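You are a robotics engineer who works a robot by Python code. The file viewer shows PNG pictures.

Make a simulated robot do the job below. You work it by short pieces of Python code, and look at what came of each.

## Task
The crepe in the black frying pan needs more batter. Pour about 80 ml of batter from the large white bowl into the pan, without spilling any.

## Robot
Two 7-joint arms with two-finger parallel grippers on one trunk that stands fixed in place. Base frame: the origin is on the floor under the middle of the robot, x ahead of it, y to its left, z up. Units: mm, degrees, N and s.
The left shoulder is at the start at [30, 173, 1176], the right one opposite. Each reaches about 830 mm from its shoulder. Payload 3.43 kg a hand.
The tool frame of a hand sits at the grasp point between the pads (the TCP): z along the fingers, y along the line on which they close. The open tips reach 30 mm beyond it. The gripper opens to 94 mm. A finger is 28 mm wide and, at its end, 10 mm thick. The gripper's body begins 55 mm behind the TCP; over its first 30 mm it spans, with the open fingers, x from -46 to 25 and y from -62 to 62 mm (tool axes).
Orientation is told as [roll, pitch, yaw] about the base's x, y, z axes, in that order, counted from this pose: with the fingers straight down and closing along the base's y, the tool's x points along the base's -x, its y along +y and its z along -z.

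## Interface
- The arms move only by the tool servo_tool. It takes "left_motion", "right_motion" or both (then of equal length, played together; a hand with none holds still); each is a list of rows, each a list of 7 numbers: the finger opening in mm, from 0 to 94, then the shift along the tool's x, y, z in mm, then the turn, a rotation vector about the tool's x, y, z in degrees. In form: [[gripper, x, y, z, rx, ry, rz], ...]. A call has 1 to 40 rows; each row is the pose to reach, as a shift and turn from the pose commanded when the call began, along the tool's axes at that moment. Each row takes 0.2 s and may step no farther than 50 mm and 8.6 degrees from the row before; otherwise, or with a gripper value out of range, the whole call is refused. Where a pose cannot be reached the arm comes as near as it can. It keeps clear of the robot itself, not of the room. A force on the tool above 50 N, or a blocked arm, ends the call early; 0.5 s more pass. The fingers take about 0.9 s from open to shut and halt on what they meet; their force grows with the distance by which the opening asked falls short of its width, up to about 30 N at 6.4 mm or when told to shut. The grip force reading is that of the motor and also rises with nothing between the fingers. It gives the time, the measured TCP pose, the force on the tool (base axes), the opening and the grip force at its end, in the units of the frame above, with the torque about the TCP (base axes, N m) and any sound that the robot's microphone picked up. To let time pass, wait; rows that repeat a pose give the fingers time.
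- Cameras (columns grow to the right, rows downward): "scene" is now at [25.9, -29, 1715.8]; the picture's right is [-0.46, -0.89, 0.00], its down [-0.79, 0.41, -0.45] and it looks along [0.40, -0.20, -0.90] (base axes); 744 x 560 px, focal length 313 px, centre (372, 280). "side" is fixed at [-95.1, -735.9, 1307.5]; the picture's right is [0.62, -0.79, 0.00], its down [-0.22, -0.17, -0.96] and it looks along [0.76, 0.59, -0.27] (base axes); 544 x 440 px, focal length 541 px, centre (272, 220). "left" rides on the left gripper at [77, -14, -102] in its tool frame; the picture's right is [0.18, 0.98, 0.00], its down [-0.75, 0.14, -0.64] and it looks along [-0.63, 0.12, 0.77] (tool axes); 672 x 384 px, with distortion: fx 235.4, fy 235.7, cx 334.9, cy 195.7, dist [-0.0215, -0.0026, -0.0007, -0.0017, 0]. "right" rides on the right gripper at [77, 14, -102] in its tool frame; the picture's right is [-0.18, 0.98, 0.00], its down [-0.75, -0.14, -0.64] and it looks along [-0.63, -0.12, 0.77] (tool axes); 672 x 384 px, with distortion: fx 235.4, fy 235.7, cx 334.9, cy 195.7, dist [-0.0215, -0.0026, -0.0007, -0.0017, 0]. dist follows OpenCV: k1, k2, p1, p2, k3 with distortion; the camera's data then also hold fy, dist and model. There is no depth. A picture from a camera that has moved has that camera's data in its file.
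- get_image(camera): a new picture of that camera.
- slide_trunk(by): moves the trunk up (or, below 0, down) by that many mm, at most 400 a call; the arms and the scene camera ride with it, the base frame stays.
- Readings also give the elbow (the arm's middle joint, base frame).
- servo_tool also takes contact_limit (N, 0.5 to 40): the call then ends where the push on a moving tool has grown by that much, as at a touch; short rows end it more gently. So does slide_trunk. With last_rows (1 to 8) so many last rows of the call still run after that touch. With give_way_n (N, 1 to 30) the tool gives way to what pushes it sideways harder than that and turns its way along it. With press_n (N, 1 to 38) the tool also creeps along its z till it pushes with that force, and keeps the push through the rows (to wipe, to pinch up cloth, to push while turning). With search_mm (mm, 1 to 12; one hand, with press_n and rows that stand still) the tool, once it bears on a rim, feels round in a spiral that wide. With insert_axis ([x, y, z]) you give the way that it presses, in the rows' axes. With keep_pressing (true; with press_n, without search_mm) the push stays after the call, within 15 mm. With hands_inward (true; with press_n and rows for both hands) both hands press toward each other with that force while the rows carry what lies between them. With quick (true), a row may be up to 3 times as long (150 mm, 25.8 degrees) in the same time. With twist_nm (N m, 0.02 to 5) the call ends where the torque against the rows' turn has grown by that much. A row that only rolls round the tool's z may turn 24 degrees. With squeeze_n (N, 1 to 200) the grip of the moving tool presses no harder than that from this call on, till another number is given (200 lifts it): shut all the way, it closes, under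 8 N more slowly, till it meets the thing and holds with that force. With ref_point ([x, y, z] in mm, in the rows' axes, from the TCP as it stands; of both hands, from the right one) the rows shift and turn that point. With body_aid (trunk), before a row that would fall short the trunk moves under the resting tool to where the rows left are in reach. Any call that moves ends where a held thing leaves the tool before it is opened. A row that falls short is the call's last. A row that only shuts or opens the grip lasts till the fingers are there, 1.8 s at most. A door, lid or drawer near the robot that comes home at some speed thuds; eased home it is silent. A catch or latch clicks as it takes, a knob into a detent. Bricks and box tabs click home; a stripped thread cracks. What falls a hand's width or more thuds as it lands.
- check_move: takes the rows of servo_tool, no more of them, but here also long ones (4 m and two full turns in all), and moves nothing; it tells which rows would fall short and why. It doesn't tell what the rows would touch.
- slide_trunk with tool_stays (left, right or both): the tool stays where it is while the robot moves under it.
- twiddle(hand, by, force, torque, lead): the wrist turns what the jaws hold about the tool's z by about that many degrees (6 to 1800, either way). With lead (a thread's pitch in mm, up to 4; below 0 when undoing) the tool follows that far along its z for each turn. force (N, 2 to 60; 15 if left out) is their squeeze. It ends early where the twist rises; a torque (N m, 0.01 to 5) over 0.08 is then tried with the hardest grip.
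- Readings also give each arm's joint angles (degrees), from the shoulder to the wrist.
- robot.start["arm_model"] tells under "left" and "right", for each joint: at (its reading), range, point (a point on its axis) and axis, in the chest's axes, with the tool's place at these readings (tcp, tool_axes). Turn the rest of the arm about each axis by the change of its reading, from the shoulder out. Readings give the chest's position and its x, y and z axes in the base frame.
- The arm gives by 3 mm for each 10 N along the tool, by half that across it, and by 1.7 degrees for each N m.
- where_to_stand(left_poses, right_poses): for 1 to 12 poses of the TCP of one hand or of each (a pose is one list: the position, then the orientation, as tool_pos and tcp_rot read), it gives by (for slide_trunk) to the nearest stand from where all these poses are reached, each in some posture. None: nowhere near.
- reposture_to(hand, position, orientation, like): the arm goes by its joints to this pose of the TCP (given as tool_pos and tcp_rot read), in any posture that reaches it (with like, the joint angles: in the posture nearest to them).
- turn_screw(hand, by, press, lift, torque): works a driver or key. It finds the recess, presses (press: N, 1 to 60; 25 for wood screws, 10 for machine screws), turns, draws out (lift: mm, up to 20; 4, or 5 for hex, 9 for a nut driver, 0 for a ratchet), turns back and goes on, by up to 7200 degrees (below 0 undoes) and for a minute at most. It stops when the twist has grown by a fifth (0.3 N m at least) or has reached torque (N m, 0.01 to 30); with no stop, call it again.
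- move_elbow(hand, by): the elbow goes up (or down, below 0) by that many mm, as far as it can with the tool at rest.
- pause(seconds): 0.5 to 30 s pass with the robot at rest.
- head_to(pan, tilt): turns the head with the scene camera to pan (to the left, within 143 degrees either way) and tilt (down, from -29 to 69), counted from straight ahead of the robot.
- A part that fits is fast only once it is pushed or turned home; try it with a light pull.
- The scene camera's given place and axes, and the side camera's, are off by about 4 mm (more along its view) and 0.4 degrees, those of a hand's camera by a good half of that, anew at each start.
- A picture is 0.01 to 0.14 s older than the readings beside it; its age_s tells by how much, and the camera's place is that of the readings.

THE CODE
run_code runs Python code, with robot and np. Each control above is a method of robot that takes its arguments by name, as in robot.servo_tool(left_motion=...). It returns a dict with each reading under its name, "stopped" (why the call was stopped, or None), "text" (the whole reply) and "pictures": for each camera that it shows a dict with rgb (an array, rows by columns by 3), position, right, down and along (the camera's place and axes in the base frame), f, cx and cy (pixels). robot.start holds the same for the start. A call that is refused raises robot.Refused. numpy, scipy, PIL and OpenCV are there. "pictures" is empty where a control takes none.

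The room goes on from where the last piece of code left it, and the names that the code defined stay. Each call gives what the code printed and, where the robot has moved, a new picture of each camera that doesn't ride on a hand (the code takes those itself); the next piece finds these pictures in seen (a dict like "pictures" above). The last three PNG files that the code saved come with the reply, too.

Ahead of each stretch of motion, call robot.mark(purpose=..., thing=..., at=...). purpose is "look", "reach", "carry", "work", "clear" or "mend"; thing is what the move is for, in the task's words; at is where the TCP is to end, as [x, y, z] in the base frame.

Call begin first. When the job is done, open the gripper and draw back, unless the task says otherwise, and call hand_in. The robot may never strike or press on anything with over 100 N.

Request:
begin()

```text
The code runs in /workdir/runs/start0.
time: 0.0
left_tool_pos: [426.9, -41.7, 1255.7]
left_tcp_rot: [0.0, 0.0, 0.0]
left_ft_force: [0.1, 0.2, -0.5]
left_torque: [0.0, -0.01, 0.0]
left_width: 94.2
left_grip_force: 0.0
left_joint angles: [-36.2, 32.6, 1.1, 75.6, -16.5, 84.5, 40.7]
left_elbow: [194.7, 147.7, 1454.2]
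right_tool_pos: [387.0, -430.4, 1206.1]
right_tcp_rot: [0.1, 0.0, 0.1]
right_ft_force: [-0.1, 0.6, -0.4]
right_torque: [-0.04, -0.02, 0.02]
right_width: 93.9
right_grip_force: 0.1
right_joint angles: [21.2, 10.3, -3.7, 86.9, -18.1, 74.8, -21.3]
right_elbow: [116.9, -314.0, 1452.4]
trunk travel left (down, up): [-293.0, 117.0]
chest position: [0.1, 0.1, 1177.0]
chest axes: [[1.0, -0.0002, 0.0], [0.0002, 1.0, 0.0], [0.0, 0.0, 1.0]]
head pan, tilt: [-27.4, 63.5]
at 0 s; pictures: scene, side
```

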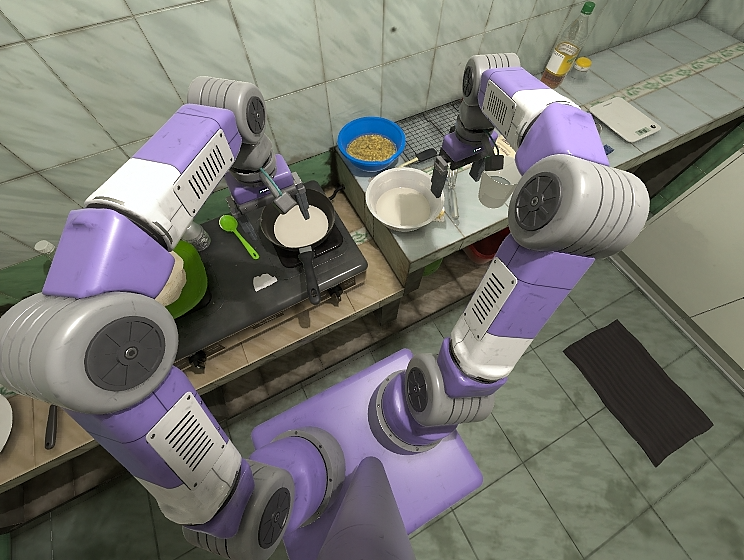

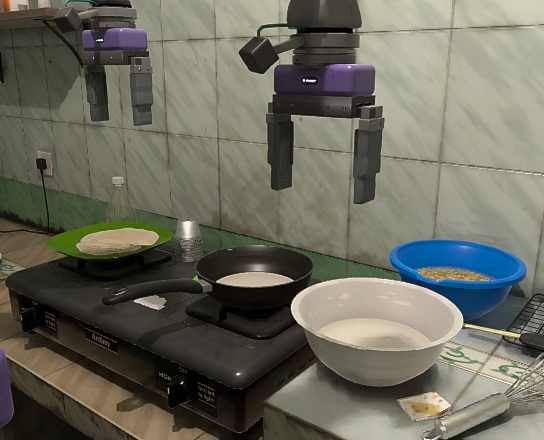

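```python
from PIL import Image
import json
print(robot.start.keys())
print(robot.start['text'] if 'text' in robot.start else '')
print(robot.start['arm_model'])
P0={}
for c in ['scene','side','left','right']:
    r=robot.get_image(camera=c)
    p=r['pictures'][c]
    P0[c]=p
    print(c,{k:(v if k!='rgb' else v.shape) for k,v in p.items()})
def save(p,name,box=None,s=2):
    im=Image.fromarray(np.asarray(p['rgb']).astype(np.uint8))
    if box: im=im.crop(box)
    im=im.resize((int(im.width*s),int(im.height*s)),Image.LANCZOS)
    im.save(name)
save(P0['left'],'left0.png'); save(P0['right'],'right0.png'); save(P0['scene'],'scene0.png',(220,90,560,330),4)
```

```text
dict_keys(['stopped', 'text', 'time', 'left_tool_pos', 'left_tcp_rot', 'left_ft_force', 'left_torque', 'left_width', 'left_grip_force', 'left_joint angles', 'left_elbow', 'right_tool_pos', 'right_tcp_rot', 'right_ft_force', 'right_torque', 'right_width', 'right_grip_force', 'right_joint angles', 'right_elbow', 'trunk travel left (down, up)', 'chest position', 'chest axes', 'head pan, tilt', 'pictures', 'arm_model'])
time: 0.0
left_tool_pos: [426.9, -41.7, 1255.7]
left_tcp_rot: [0.0, 0.0, 0.0]
left_ft_force: [0.1, 0.2, -0.5]
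left_torque: [0.0, -0.01, 0.0]
left_width: 94.2
left_grip_force: 0.0
left_joint angles: [-36.2, 32.6, 1.1, 75.6, -16.5, 84.5, 40.7]
left_elbow: [194.7, 147.7, 1454.2]
right_tool_pos: [387.0, -430.4, 1206.1]
right_tcp_rot: [0.1, 0.0, 0.1]
right_ft_force: [-0.1, 0.6, -0.4]
right_torque: [-0.04, -0.02, 0.02]
right_width: 93.9
right_grip_force: 0.1
right_joint angles: [21.2, 10.3, -3.7, 86.9, -18.1, 74.8, -21.3]
right_elbow: [116.9, -314.0, 1452.4]
trunk travel left (down, up): [-293.0, 117.0]
chest position: [0.1, 0.1, 1177.0]
chest axes: [[1.0, -0.0002, 0.0], [0.0002, 1.0, 0.0], [0.0, 0.0, 1.0]]
head pan, tilt: [-27.4, 63.5]
{'left': {'at': [-36.22, 32.59, 1.12, 75.64, -16.53, 84.47, 40.66], 'range': [[-129.0, 129.0], [-84.0, 118.0], [-147.0, 147.0], [2.0, 147.0], [-164.0, 164.0], [-115.0, 115.0], [-172.0, 172.0]], 'point': [[30.0, 119.2, -148.5], [30.0, 173.4, 0.0], [72.0, 172.5, 87.1], [193.8, 146.5, 278.7], [274.7, 90.3, 303.4], [427.5, -41.0, 284.0], [427.6, -41.0, 214.0]], 'axis': [[0.0, 0.3429, 0.9394], [0.5909, 0.7578, -0.2766], [-0.4345, 0.01, -0.9006], [0.604, 0.745, -0.2831], [-0.755, 0.6487, 0.096], [0.6517, 0.7585, 0.0], [-0.0002, 0.0002, 1.0]], 'slides': [False, False, False, False, False, False, False], 'tcp': [427.6, -41.0, 79.0], 'tool_axes': [[-1.0, 0.0002, -0.0002], [0.0002, 1.0, -0.0002], [0.0002, -0.0002, -1.0]]}, 'right': {'at': [21.24, 10.34, -3.72, 86.94, -18.11, 74.78, -21.28], 'range': [[-129.0, 129.0], [-84.0, 118.0], [-147.0, 147.0], [2.0, 147.0], [-164.0, 164.0], [-115.0, 115.0], [-172.0, 172.0]], 'point': [[30.0, -119.2, -148.5], [30.0, -173.4, 0.0], [46.2, -212.0, 87.2], [115.6, -313.6, 279.7], [205.5, -360.5, 287.3], [387.4, -431.3, 234.1], [387.4, -431.3, 164.1]], 'axis': [[0.0, 0.3429, -0.9394], [0.3623, 0.8755, 0.3196], [0.1674, -0.3984, 0.9018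], [0.4211, 0.856, 0.3001], [0.8991, -0.3503, -0.2625], [0.3631, 0.9318, 0.0002], [0.0001, 0.0002, -1.0]], 'slides': [False, False, False, False, False, False, False], 'tcp': [387.4, -431.3, 29.1], 'tool_axes': [[-1.0, 0.0002, -0.0001], [0.0002, 1.0, 0.0002], [0.0001, 0.0002, -1.0]]}}
scene {'position': array([  25.9,  -29. , 1715.8]), 'right': array([-0.4601, -0.8879,  0.    ]), 'down': array([-0.7949,  0.4119, -0.4456]), 'along': array([ 0.3956, -0.205 , -0.8952]), 'f': 313.1, 'cx': 372.0, 'cy': 280.0, 'age_s': 0.014, 'rgb': (560, 744, 3)}
side {'position': array([ -95.1, -735.9, 1307.5]), 'right': array([ 0.6151, -0.7885,  0.    ]), 'down': array([-0.2159, -0.1684, -0.9618]), 'along': array([ 0.7583,  0.5916, -0.2739]), 'f': 540.9, 'cx': 272.0, 'cy': 220.0, 'age_s': 0.016, 'rgb': (440, 544, 3)}
left {'position': array([ 351.4,  -54.8, 1356.8]), 'right': array([-1.835e-01,  9.830e-01, -7.000e-04]), 'down': array([0.7535, 0.1411, 0.642 ]), 'along': array([ 0.6312,  0.1173, -0.7667]), 'f': 235.4, 'cx': 334.9, 'cy': 195.7, 'fy': 235.7, 'dist': array([-0.0215, -0.0026, -0.0007, -0.0017,  0.    ]), 'model': 'radial', 'age_s': 0.026, 'rgb': (384, 672, 3)}
right {'position': array([ 311.7, -416.6, 1307.1]), 'right': array([ 0.1844,  0.9828, -0.0012]), 'down': array([ 0.7534, -0.1405,  0.6425]), 'along': array([ 0.6313, -0.1193, -0.7664]), 'f': 235.4, 'cx': 334.9, 'cy': 195.7, 'fy': 235.7, 'dist': array([-0.0215, -0.0026, -0.0007, -0.0017,  0.    ]), 'model': 'radial', 'age_s': 0.019, 'rgb': (384, 672, 3)}
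at 0 s; pictures: left0.png, right0.png, scene0.png
```

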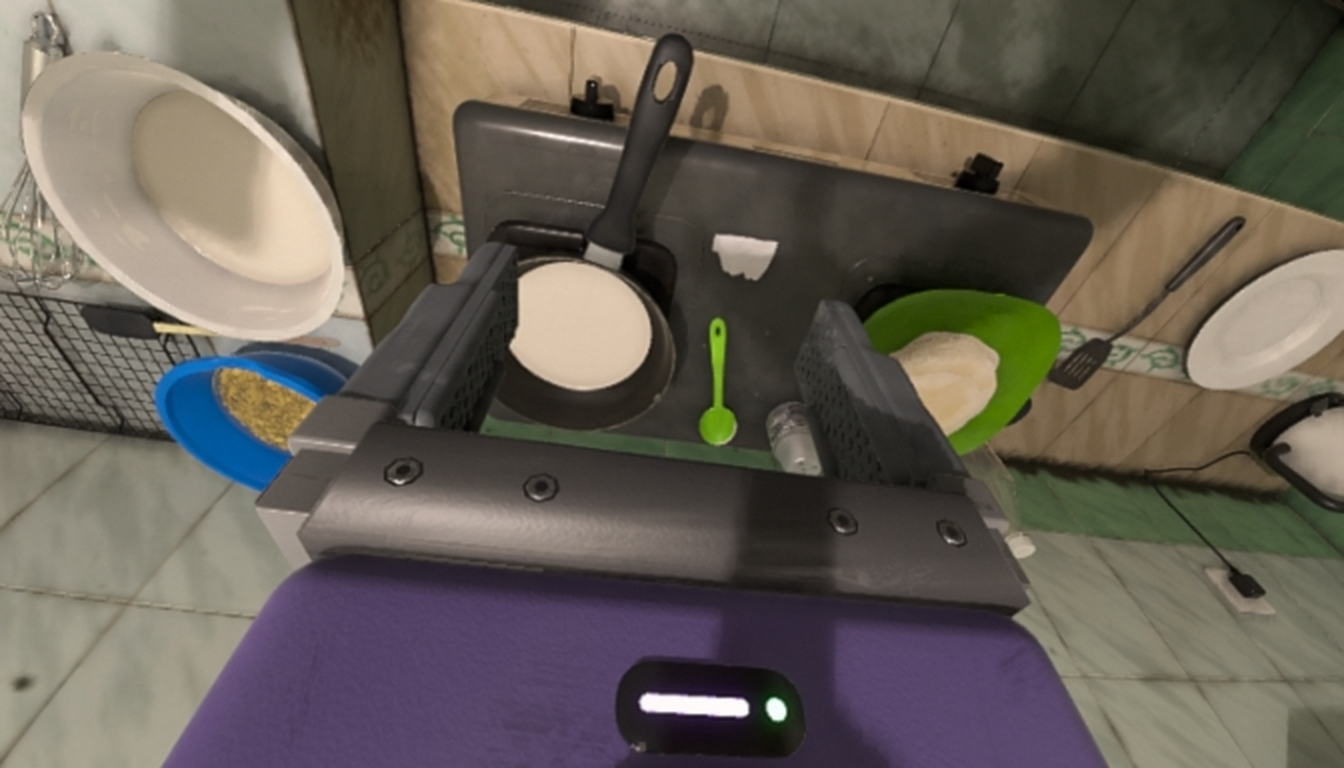

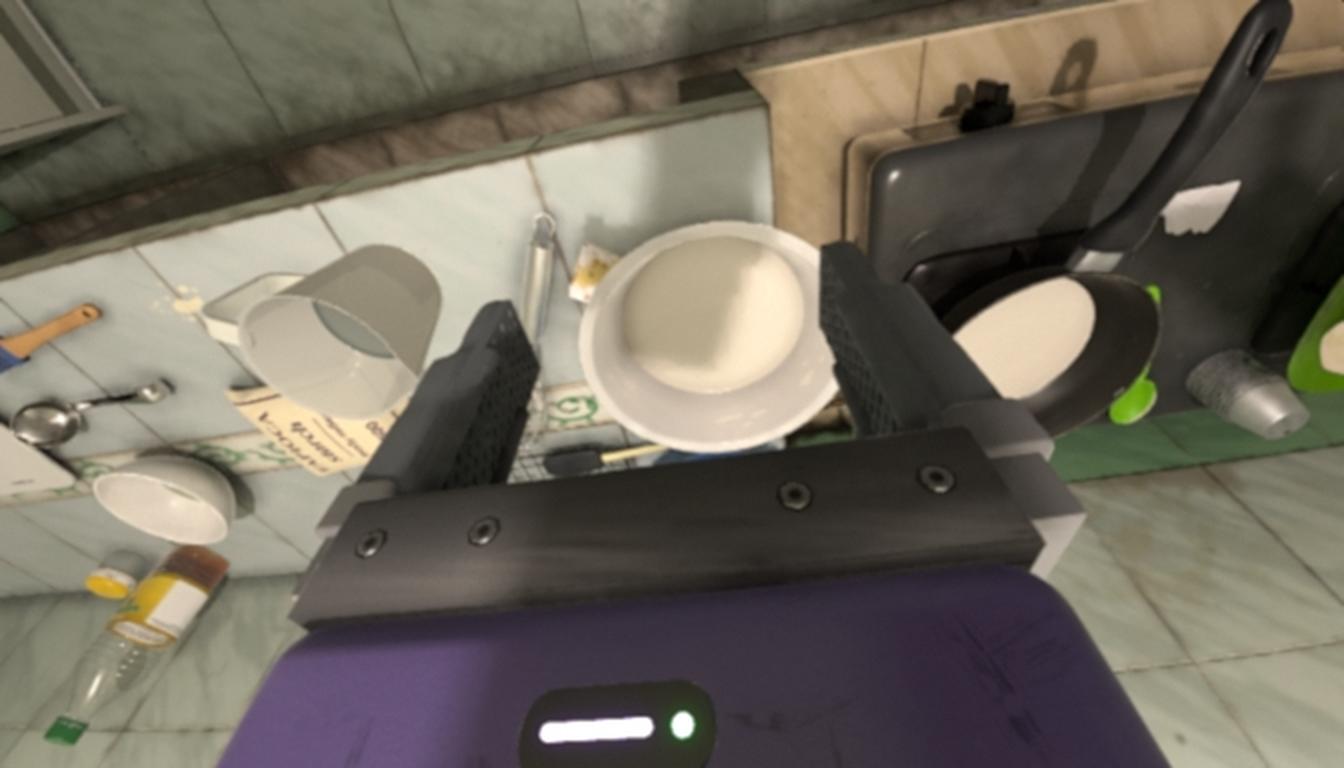

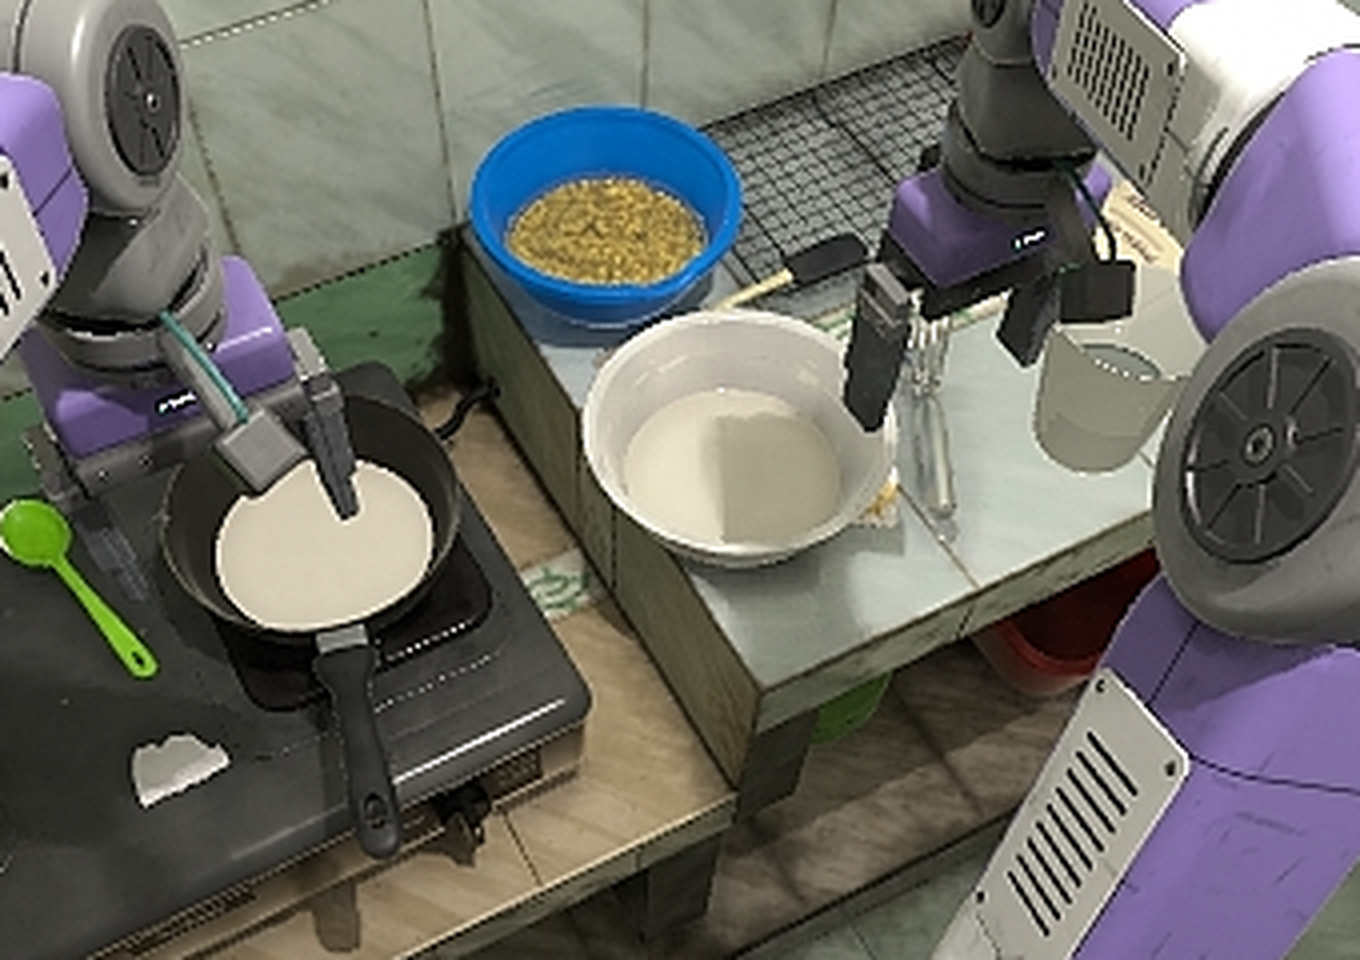

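```python
save(P0['side'],'side0.png',(270,250,510,410),6)
save(P0['side'],'side0b.png',(90,210,330,370),6)
save(P0['right'],'right0.png',(260,80,460,240),6)
```

```text
at 0 s; pictures: side0.png, side0b.png, right0.png
```

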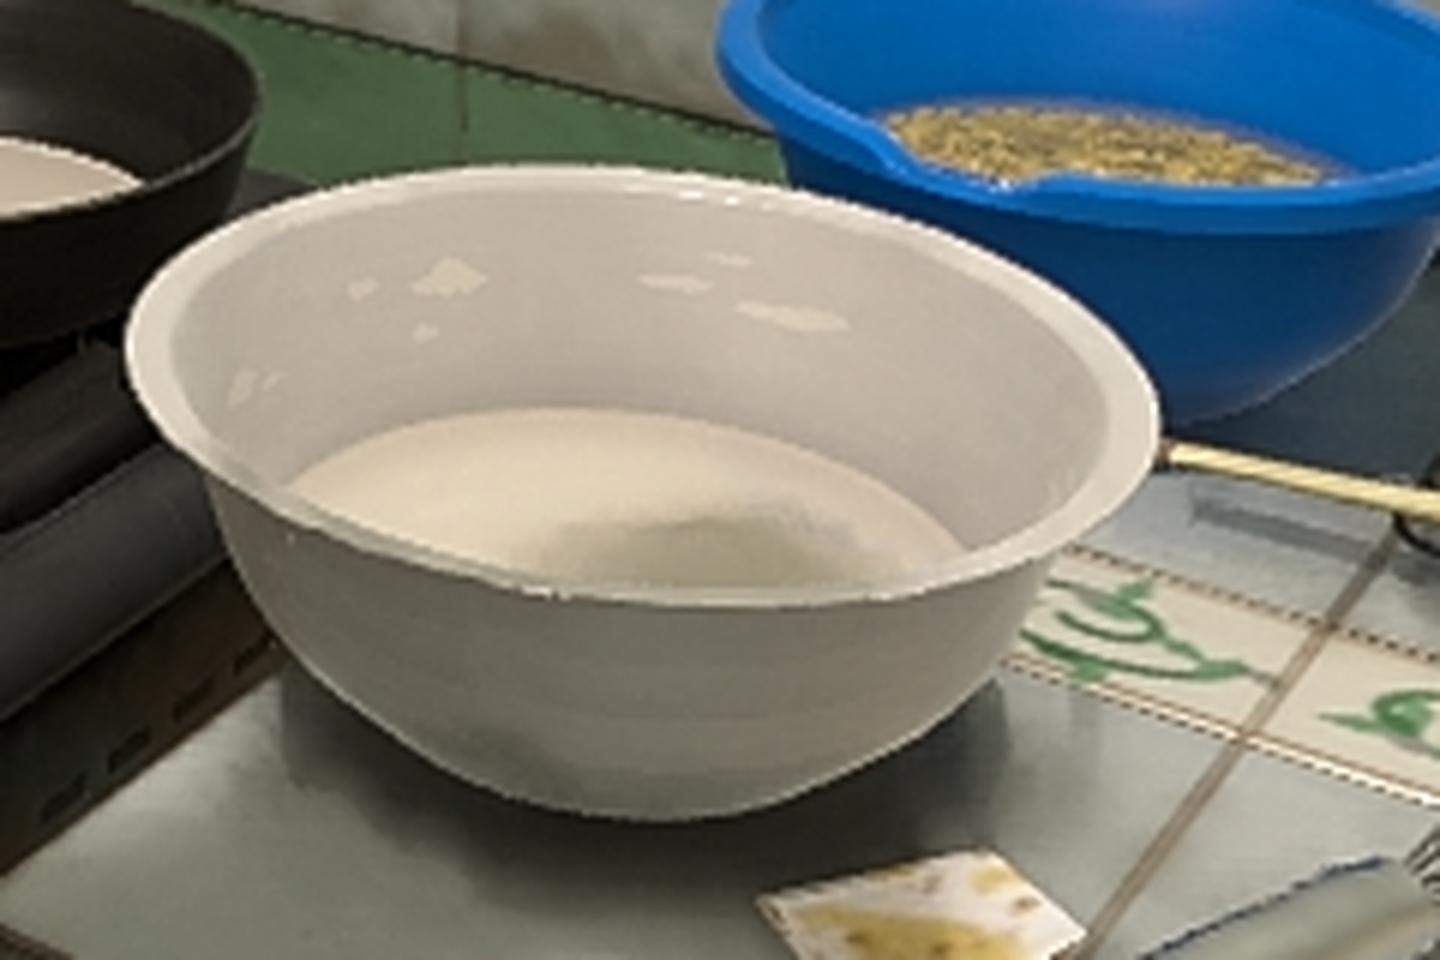

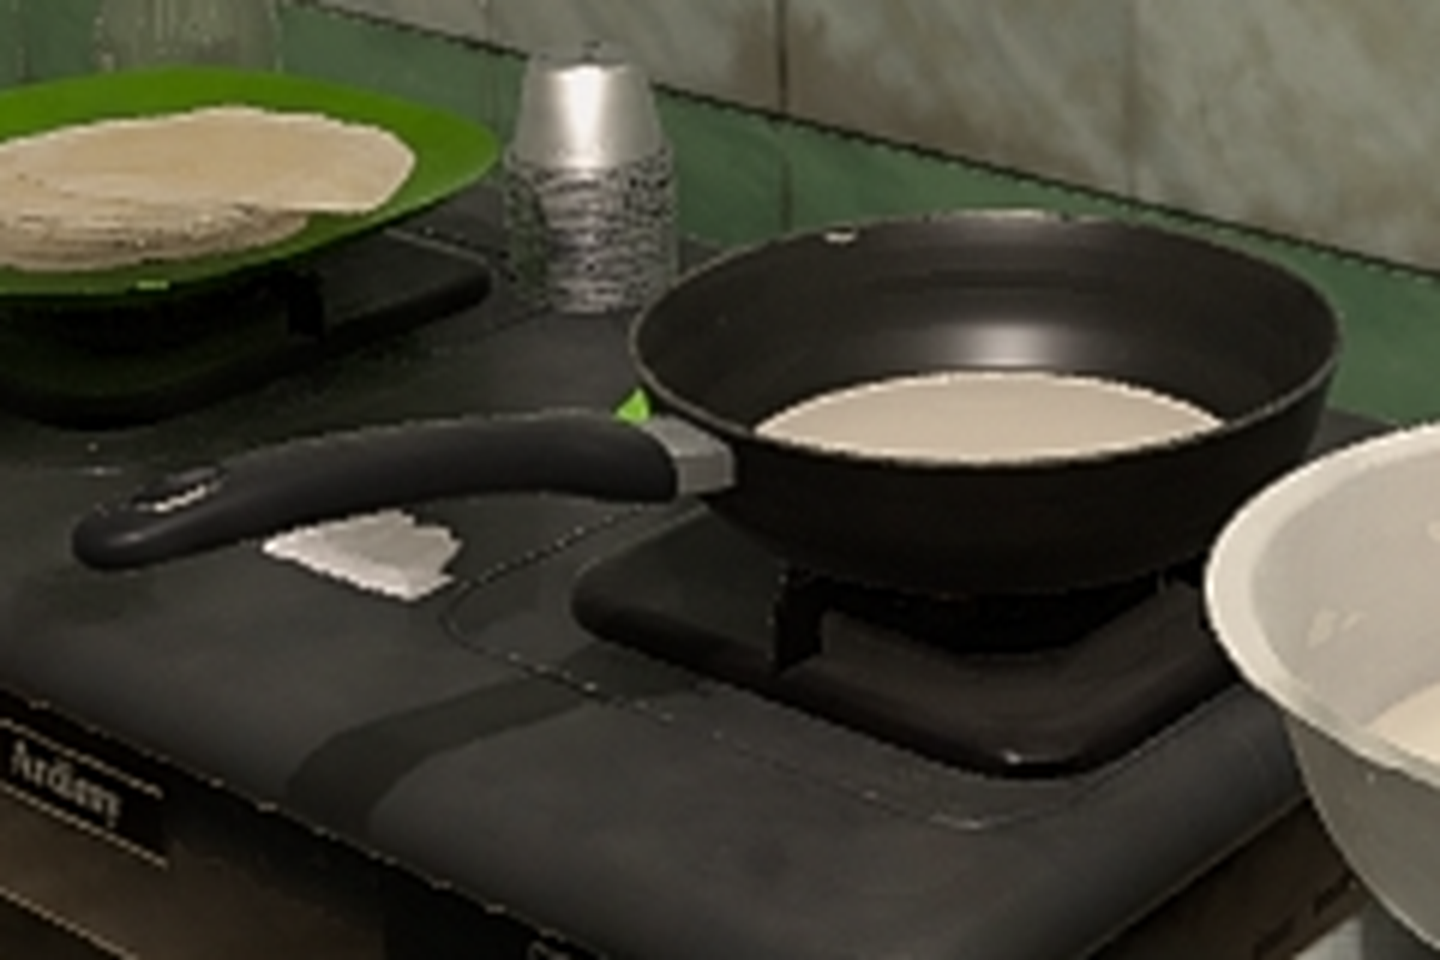

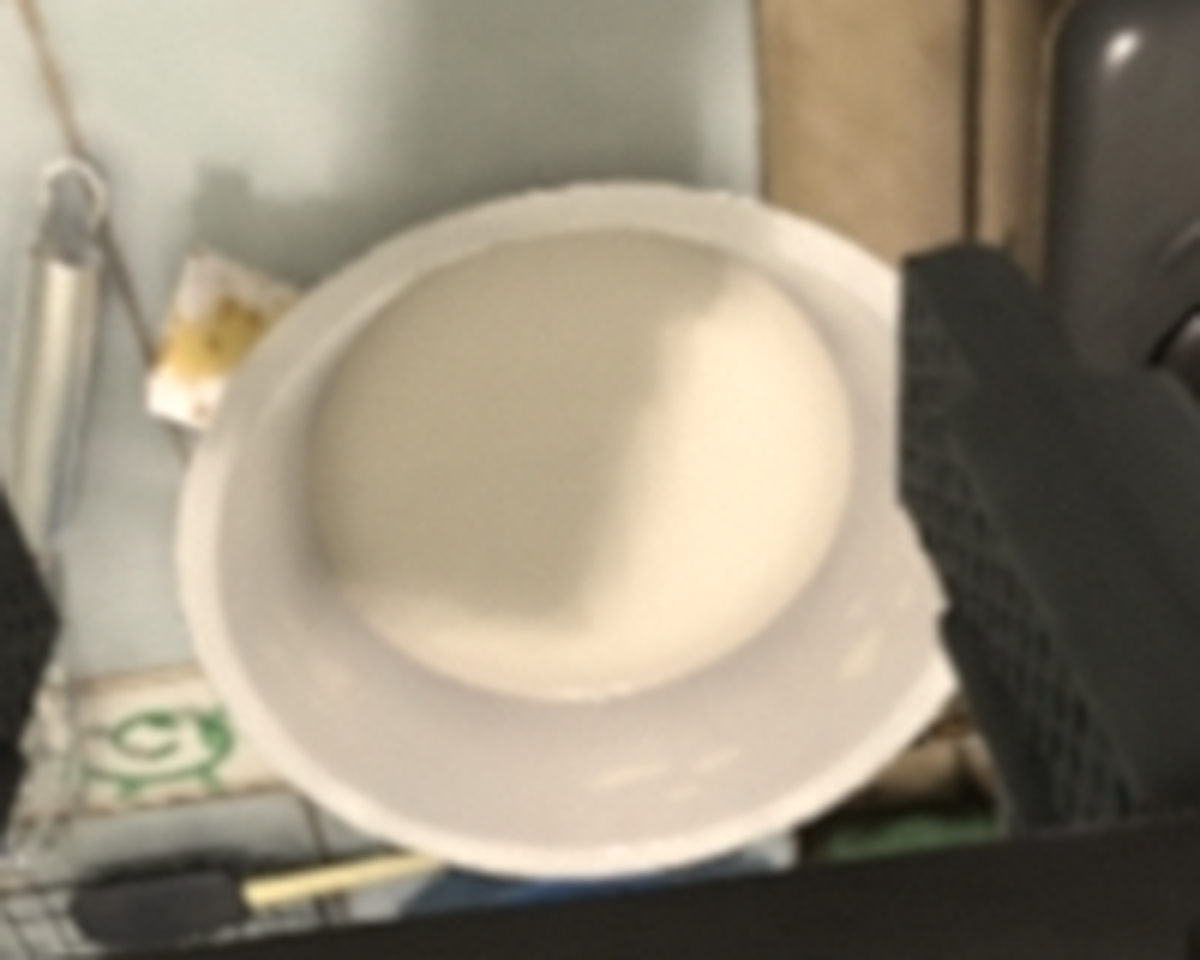

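```python
import cv2
from scipy.optimize import least_squares
from scipy.spatial.transform import Rotation as Rot
def K(p): return np.array([[p['f'],0,p['cx']],[0,p.get('fy',p['f']),p['cy']],[0,0,1.]])
def Rc(p): return np.array([p['right'],p['down'],p['along']])
def ray(p,uv):
    uv=np.atleast_2d(np.array(uv,float))
    n=cv2.undistortPoints(uv.reshape(-1,1,2),K(p),np.array(p.get('dist',np.zeros(5)),float)).reshape(-1,2)
    d=np.c_[n,np.ones(len(n))]@Rc(p)
    return d/np.linalg.norm(d,axis=1,keepdims=True)
def proj(p,X):
    X=np.atleast_2d(np.array(X,float))
    c=(X-p['position'])@Rc(p).T
    uv,_=cv2.projectPoints(c.reshape(-1,1,3),np.zeros(3),np.zeros(3),K(p),np.array(p.get('dist',np.zeros(5)),float))
    return uv.reshape(-1,2)
def onz(p,uv,z):
    d=ray(p,uv); t=(z-p['position'][2])/d[:,2]
    return p['position']+d*t[:,None]
def tri(obs):
    A=np.zeros((3,3));b=np.zeros(3)
    for p,uv in obs:
        d=ray(p,uv)[0];M=np.eye(3)-np.outer(d,d);A+=M;b+=M@p['position']
    X=np.linalg.solve(A,b)
    return X,[np.round(proj(p,X)[0]-uv,1) for p,uv in obs]
def cv(pts,box=(0,0),s=1): return np.array(pts,float)/s+np.array(box[:2])-0.5
def circ(c,r,n=720,R=np.eye(3)):
    a=np.linspace(0,2*np.pi,n,endpoint=False)
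    return np.array(c)+np.c_[r*np.cos(a),r*np.sin(a),0*a]@R.T
def cres(p,uv,X):
    q=proj(p,X); q2=np.roll(q,-1,0)
    out=[]
    for u in uv:
        i=np.argmin(np.linalg.norm((q+q2)/2-u,axis=1)); t=q2[i]-q[i]; t/=np.linalg.norm(t)
        w=u-q[i]; out.append(t[0]*w[1]-t[1]*w[0])
    return np.array(out)
def fitc(obs,x0):
    f=lambda x: np.concatenate([cres(p,uv,circ(x[:3],x[3])) for p,uv in obs])
    s=least_squares(f,x0,diff_step=1e-4)
    return np.round(s.x,1),[np.round(np.sqrt(np.mean(cres(p,uv,circ(s.x[:3],s.x[3]))**2)),2) for p,uv in obs]
rim={'side':cv([(125,350),(160,270),(240,212),(400,172),(560,163),(750,178),(900,215),(1050,283),(1130,350),(1160,420),(1130,495),(1050,553),(900,598),(750,608),(550,597),(400,562),(250,500),(160,430)],(270,250),6),
'right':cv([(177,550),(200,440),(290,310),(400,235),(520,192),(630,180),(760,200),(880,258),(950,695),(850,790),(720,858),(580,880),(440,860),(300,790),(210,670)],(260,80),6),
'left':cv([(22,120),(40,72),(100,52),(180,72),(260,114),(320,172),(344,250),(335,308),(280,340),(200,330),(120,285),(55,215)],(0,0),2),
'scene':cv([(583,425),(600,368),(660,320),(730,308),(800,322),(897,450),(870,505),(810,543),(740,555),(670,540),(610,495)],(220,90),4)}
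print('rim all',fitc([(P0[k],v) for k,v in rim.items()],[450,-450,1050,110]))
import itertools
for ks in itertools.combinations(rim,2):
    print(ks,fitc([(P0[k],rim[k]) for k in ks],[450,-450,1050,110]))
liq={'side':cv([(290,485),(380,432),(480,410),(560,406),(700,420),(820,458),(900,498),(960,548)],(270,250),6),
'right':cv([(308,480),(330,400),(400,300),(600,228),(720,250),(810,320),(852,450),(830,560),(740,660),(580,702),(440,675),(340,590)],(260,80),6),
'left':cv([(132,140),(145,103),(180,91),(145,190),(200,246),(280,285),(318,276)],(0,0),2),
'scene':cv([(623,470),(640,425),(690,394),(740,390),(800,410),(838,460),(835,495)],(220,90),4)}
print('liq',fitc([(P0[k],v) for k,v in liq.items()],[450,-450,1000,80]))
pan={'side':cv([(630,345),(670,285),(780,235),(900,214),(1020,209),(1160,225),(1280,268),(1340,335),(1300,395),(1200,440),(1000,467),(850,460),(720,428),(655,388)],(90,210),6),
'scene':cv([(160,540),(175,480),(400,402),(445,445),(460,500),(440,570),(385,620),(280,642),(200,605)],(220,90),4),
'left':cv([(676,350),(665,395),(630,422),(580,430),(520,418),(660,305),(560,254)],(0,0),2),
'right':cv([(1162,320),(1145,285),(1050,265),(990,290),(950,330),(1145,375),(1100,415),(1060,435)],(0,0),2)}
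print('pan',fitc([(P0[k],v) for k,v in pan.items()],[480,-150,1000,100]))
crepe={'side':cv([(755,428),(850,388),(1000,371),(1120,385),(1220,422)],(90,210),6),
'scene':cv([(216,550),(235,505),(370,462),(415,490),(433,540),(410,592),(310,631),(245,610)],(220,90),4),
'left':cv([(652,330),(635,285),(565,261),(525,275),(520,360),(580,390),(630,375)],(0,0),2),
'right':cv([(1094,315),(1080,283),(1040,281),(990,305),(1070,365),(1020,397)],(0,0),2)}
print('crepe',fitc([(P0[k],v) for k,v in crepe.items()],[480,-150,1000,70]))
# counter
print(tri([(P0['scene'],cv([(762,692)],(220,90),4)[0]),(P0['right'],cv([(768,104)],(0,0),2)[0]),(P0['side'],np.array([264.,402]))]))
print(tri([(P0['side'],cv([(757,897)],(270,250),6)[0]),(P0['right'],cv([(197,250)],(260,80),6)[0])]))
print(tri([(P0['side'],cv([(1088,935)],(270,250),6)[0]),(P0['right'],cv([(148,408)],(260,80),6)[0])]))
print(tri([(P0['scene'],cv([(978,588)],(220,90),4)[0]),(P0['right'],cv([(528,155)],(0,0),2)[0])]))
```

```text
rim all (array([ 555.8, -417. ,  974.5,  120.1]), [np.float64(1.2), np.float64(1.35), np.float64(2.04), np.float64(1.74)])
('side', 'right') (array([ 552.8, -417.8,  975.7,  119.3]), [np.float64(0.99), np.float64(1.22)])
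('side', 'left') (array([ 555.2, -415.6,  974.5,  120. ]), [np.float64(0.7), np.float64(2.16)])
('side', 'scene') (array([ 558.8, -413.7,  972.6,  120.7]), [np.float64(0.66), np.float64(1.76)])
('right', 'left') (array([ 558.6, -420.9,  970.2,  121.3]), [np.float64(0.41), np.float64(2.0)])
('right', 'scene') (array([ 558.9, -420.6,  971.4,  121.3]), [np.float64(0.72), np.float64(1.59)])
('left', 'scene') (array([ 555.4, -412.9,  979.8,  119. ]), [np.float64(2.05), np.float64(1.13)])
liq (array([ 557.3, -418.3,  916.9,   87.5]), [np.float64(1.56), np.float64(0.97), np.float64(0.89), np.float64(1.68)])
pan (array([ 660.9, -107.1,  938.2,  115.6]), [np.float64(1.38), np.float64(1.7), np.float64(1.27), np.float64(3.24)])
crepe (array([ 665.6, -105. ,  889.8,   85.2]), [np.float64(1.2), np.float64(1.36), np.float64(1.29), np.float64(2.2)])
(array([ 388.01505615, -350.21274636,  883.98935175]), [array([0.9, 1.3]), array([2.3, 0.9]), array([ 2.7, -0.8])])
(array([ 447.56555788, -509.93733938,  925.37376426]), [array([ 5.9, -2.3]), array([ 2.6, -3.9])])
(array([ 508.66616015, -552.06988026,  899.09437425]), [array([ 1.7, -0.8]), array([ 0.7, -1. ])])
(array([ 386.64341804, -543.98259848,  899.43781228]), [array([1.1, 0.3]), array([2.1, 1.4])])
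at 0 s; pictures: none, as the robot has not moved
```

```python
def adj(p,d):
    q=dict(p); R=Rot.from_rotvec(np.radians(d[3:6])).as_matrix()
    q['position']=p['position']+d[:3]
    for k in ['right','down','along']: q[k]=R@p[k]
    return q
cams=['scene','side','left','right']
sig={'scene':(3,0.3),'side':(3,0.3),'left':(1.8,0.18),'right':(1.8,0.18)}
sets=[rim,liq,pan,crepe]
def F(x):
    r=[]
    PP={c:adj(P0[c],x[6*i:6*i+6]) for i,c in enumerate(cams)}
    for i,c in enumerate(cams):
        r+= [x[6*i:6*i+3]/sig[c][0], x[6*i+3:6*i+6]/sig[c][1]]
    for j,s in enumerate(sets):
        y=x[24+4*j:28+4*j]
        for c,uv in s.items(): r.append(cres(PP[c],uv,circ(y[:3],y[3],240))/0.7)
    return np.concatenate(r)
x0=np.r_[np.zeros(24),556,-417,974,120,557,-418,917,87,661,-107,938,115,665,-105,890,85]
def jac(f,x,h=0.02):
    f0=f(x); return np.array([(f(x+h*e)-f0)/h for e in np.eye(len(x))]).T
s=least_squares(F,x0,jac=lambda x:jac(F,x),max_nfev=15)
print(np.round(s.x[:24].reshape(4,6),2)); print(np.round(s.x[24:].reshape(4,4),1)); print(np.sqrt(np.mean(s.fun**2)))
CA={c:s.x[6*i:6*i+6] for i,c in enumerate(cams)}
PA={c:adj(P0[c],CA[c]) for c in cams}
from PIL import ImageDraw
def overlay(p,name,curves,box=None,s=2,pts=None):
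    im=Image.fromarray(np.asarray(p['rgb']).astype(np.uint8))
    if box: im=im.crop(box)
    else: box=(0,0)
    im=im.resize((int(im.width*s),int(im.height*s)),Image.LANCZOS)
    d=ImageDraw.Draw(im)
    cols=['red','cyan','yellow','magenta','lime','orange']
    for i,X in enumerate(curves):
        X=np.atleast_2d(X)
        X=X[(X-p['position'])@p['along']>10]
        if len(X)==0: continue
        q=(proj(p,X)+0.5-np.array(box[:2]))*s
        for u in q: d.ellipse([u[0]-1.2,u[1]-1.2,u[0]+1.2,u[1]+1.2],fill=cols[i%6])
    im.save(name)
C=[circ(y[:3],y[3],90) for y in s.x[24:].reshape(4,4)]
overlay(PA['side'],'o1.png',C,(180,230,480,400),5)
overlay(PA['left'],'o2.png',C,(0,0,360,240),4)
overlay(PA['right'],'o3.png',C,(260,80,620,250),4)
```

```text
[[-0.34 -0.62 -1.29  0.1   0.36 -0.2 ]
 [-1.05 -2.93 -0.74 -0.08  0.01 -0.11]
 [-0.17 -0.66 -0.27  0.13  0.22  0.09]
 [ 0.67  1.95  0.99  0.16  0.28 -0.06]]
[[ 556.3 -418.1  971.4  120.5]
 [ 556.3 -417.9  914.7   87.4]
 [ 660.2 -107.5  936.6  116.3]
 [ 663.2 -104.7  888.7   85. ]]
1.44960218861817
at 0 s; pictures: o1.png, o2.png, o3.png
```

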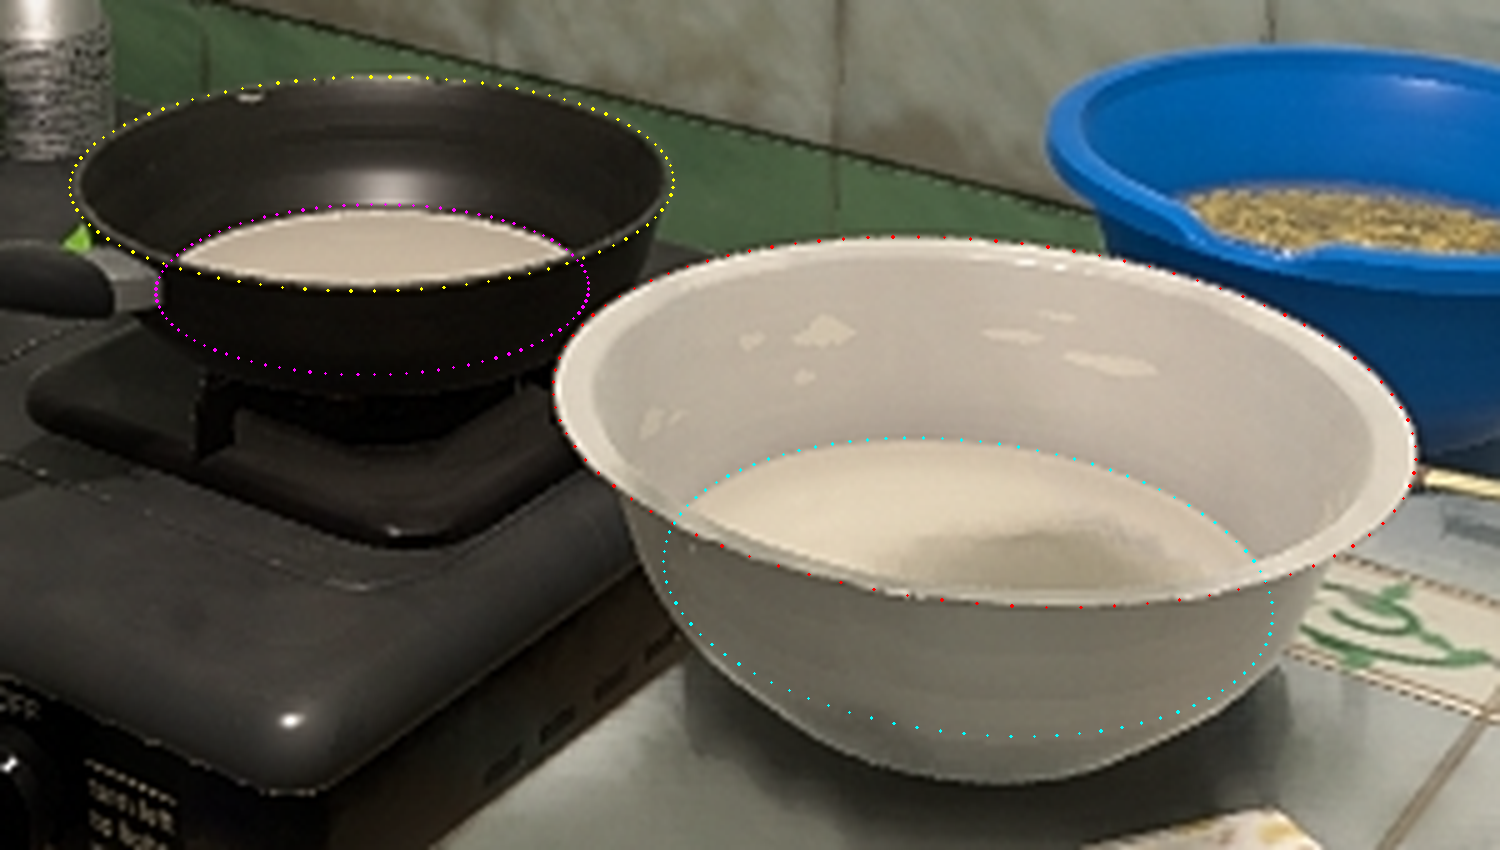

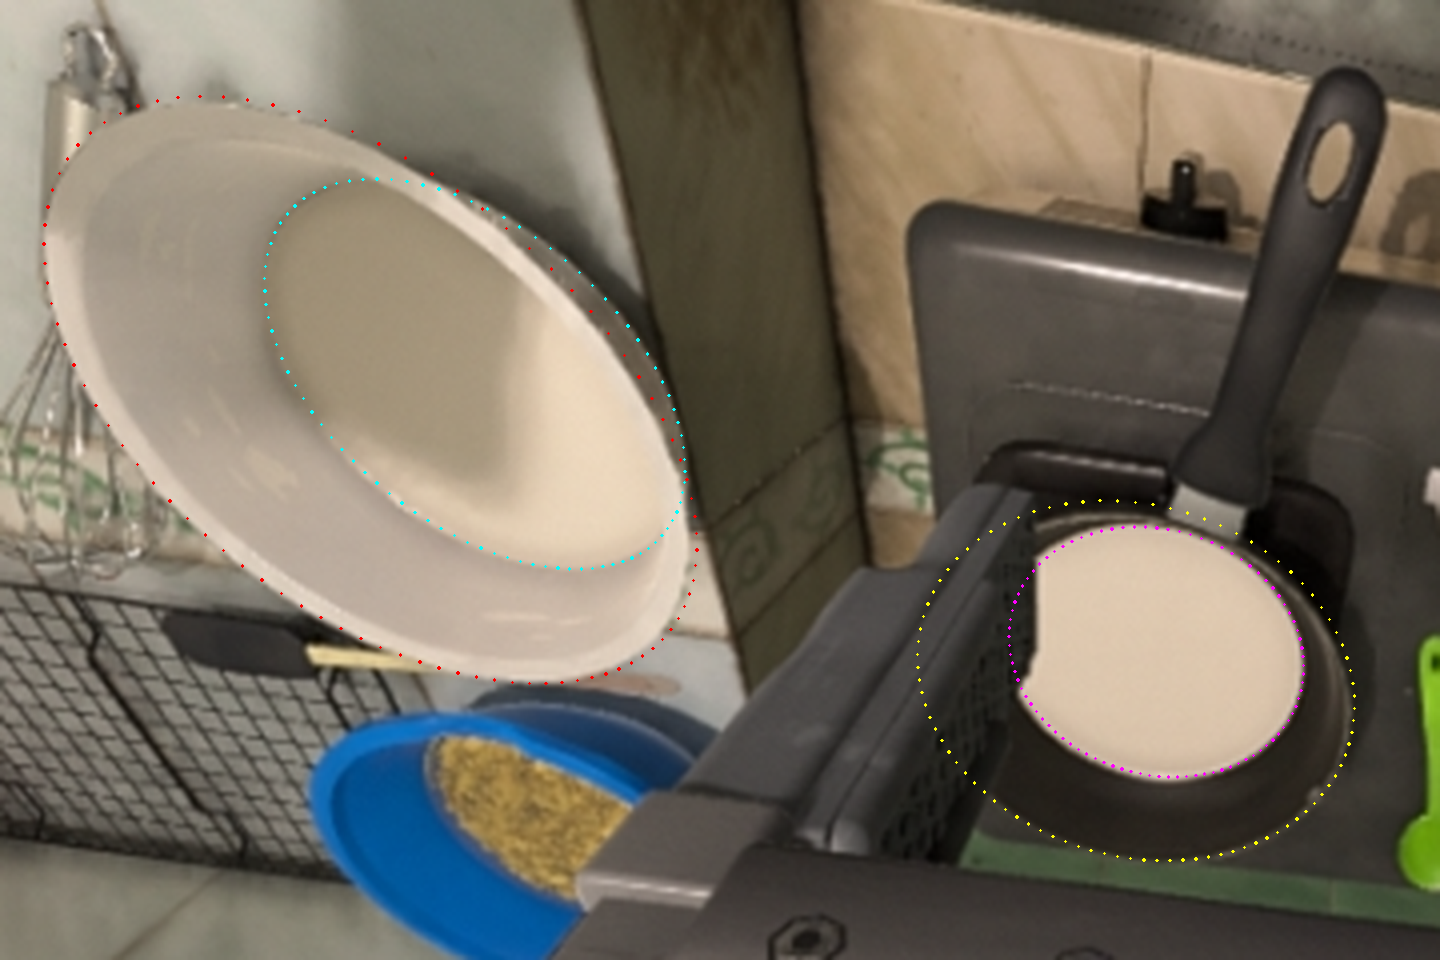

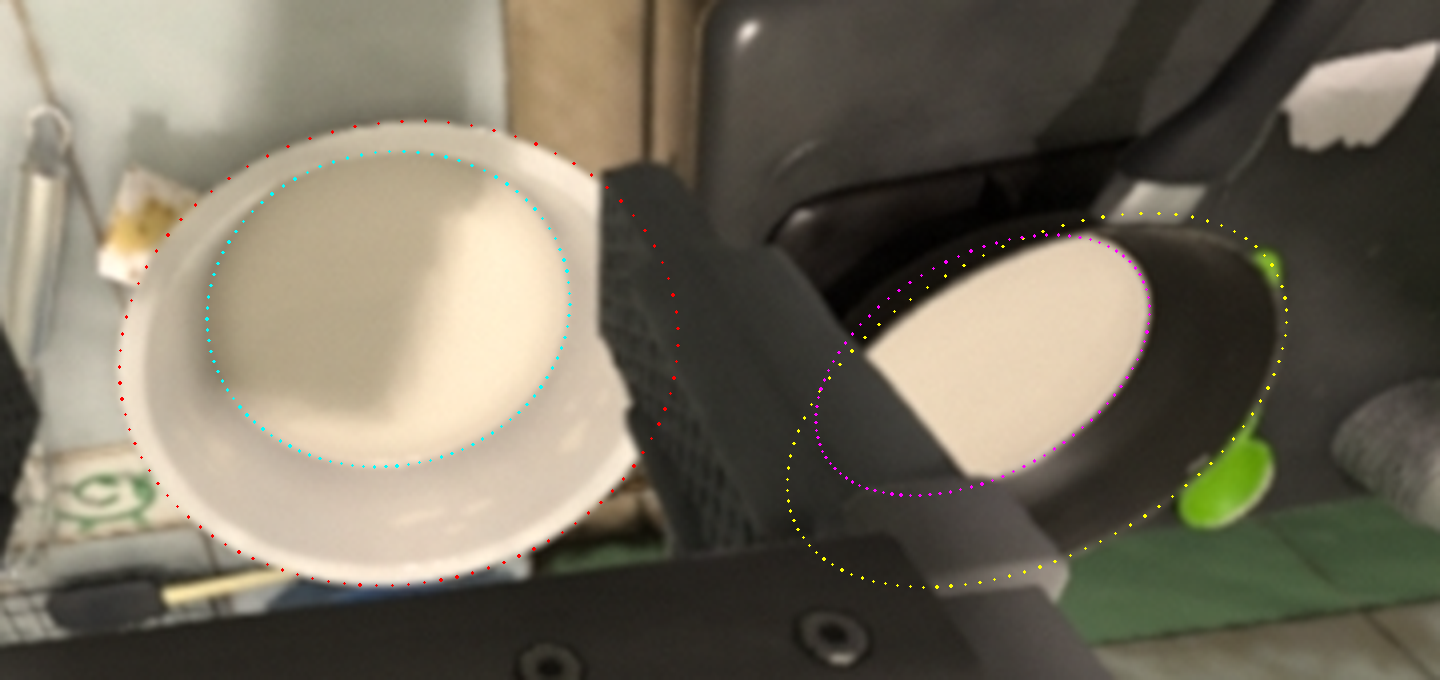

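```python
rim['left']=cv([(46,240),(60,172),(120,118),(200,104),(290,122),(380,160),(480,222),(560,298),(625,375),(670,460),(690,550),(670,625),(610,670),(540,681),(430,668),(330,625),(230,552),(140,455),(75,345)],(0,0),4)
liq['left']=cv([(265,280),(280,220),(330,183),(285,360),(340,445),(420,515),(500,555),(570,568),(640,550)],(0,0),4)
pan['left']=cv([(1040,517),(1100,509),(1160,514),(1270,565),(1325,625),(1352,710),(1335,785),(1270,843),(1170,860),(1070,845)],(0,0),4)
crepe['left']=cv([(1045,553),(1090,531),(1140,525),(1210,541),(1270,585),(1304,660),(1280,735),(1180,779),(1090,760),(1030,705)],(0,0),4)
pan['right']=cv([(1140,222),(1210,230),(1262,262),(1282,320),(1268,390),(1225,465),(1160,520),(1080,562),(1040,238),(950,280),(880,332)],(260,80),4)
crepe['right']=cv([(1100,237),(1135,262),(1150,310),(1138,365),(1090,425),(1010,475)],(260,80),4)
rim['scene']=cv([(583,425),(600,368),(660,320),(730,308),(800,322),(897,450),(870,505),(810,545),(740,560),(670,545),(610,495)],(220,90),4)
s=least_squares(F,s.x,jac=lambda x:jac(F,x),max_nfev=15,loss='soft_l1')
print(np.round(s.x[:24].reshape(4,6),2)); print(np.round(s.x[24:].reshape(4,4),1)); print(np.sqrt(np.mean(s.fun**2)))
CA={c:s.x[6*i:6*i+6] for i,c in enumerate(cams)}
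PA={c:adj(P0[c],CA[c]) for c in cams}
G=s.x[24:].reshape(4,4).copy()
C=[circ(y[:3],y[3],90) for y in G]
overlay(PA['scene'],'o1.png',C,(240,140,470,300),6)
print(tri([(PA['scene'],cv([(762,692)],(220,90),4)[0]),(PA['right'],cv([(768,104)],(0,0),2)[0]),(PA['side'],np.array([264.,402]))]))
print(tri([(PA['scene'],cv([(978,588)],(220,90),4)[0]),(PA['right'],cv([(528,155)],(0,0),2)[0])]))
save(P0['side'],'o2.png',(250,290,380,420),9)
save(P0['side'],'o3.png',(400,280,544,440),8)
```

```text
[[ 0.34 -2.05  0.29 -0.01  0.41 -0.23]
 [ 2.52 -1.68  0.71 -0.15  0.08 -0.2 ]
 [-3.25  1.67 -1.14 -0.3  -0.05 -0.14]
 [ 0.85 -0.08  0.66 -0.    0.24  0.03]]
[[ 554.4 -421.   974.7  119.3]
 [ 554.5 -420.7  917.8   86.9]
 [ 662.1 -109.6  937.9  115.4]
 [ 663.6 -108.6  887.9   86.8]]
0.885907868168619
(array([ 385.79544879, -353.50912108,  883.71609416]), [array([ 0.1, -0.2]), array([0.1, 0.3]), array([-0.6,  0.4])])
(array([ 384.7943767 , -549.48302747,  890.3287597 ]), [array([-0., -0.]), array([-0., -0.])])
at 0 s; pictures: o1.png, o2.png, o3.png
```

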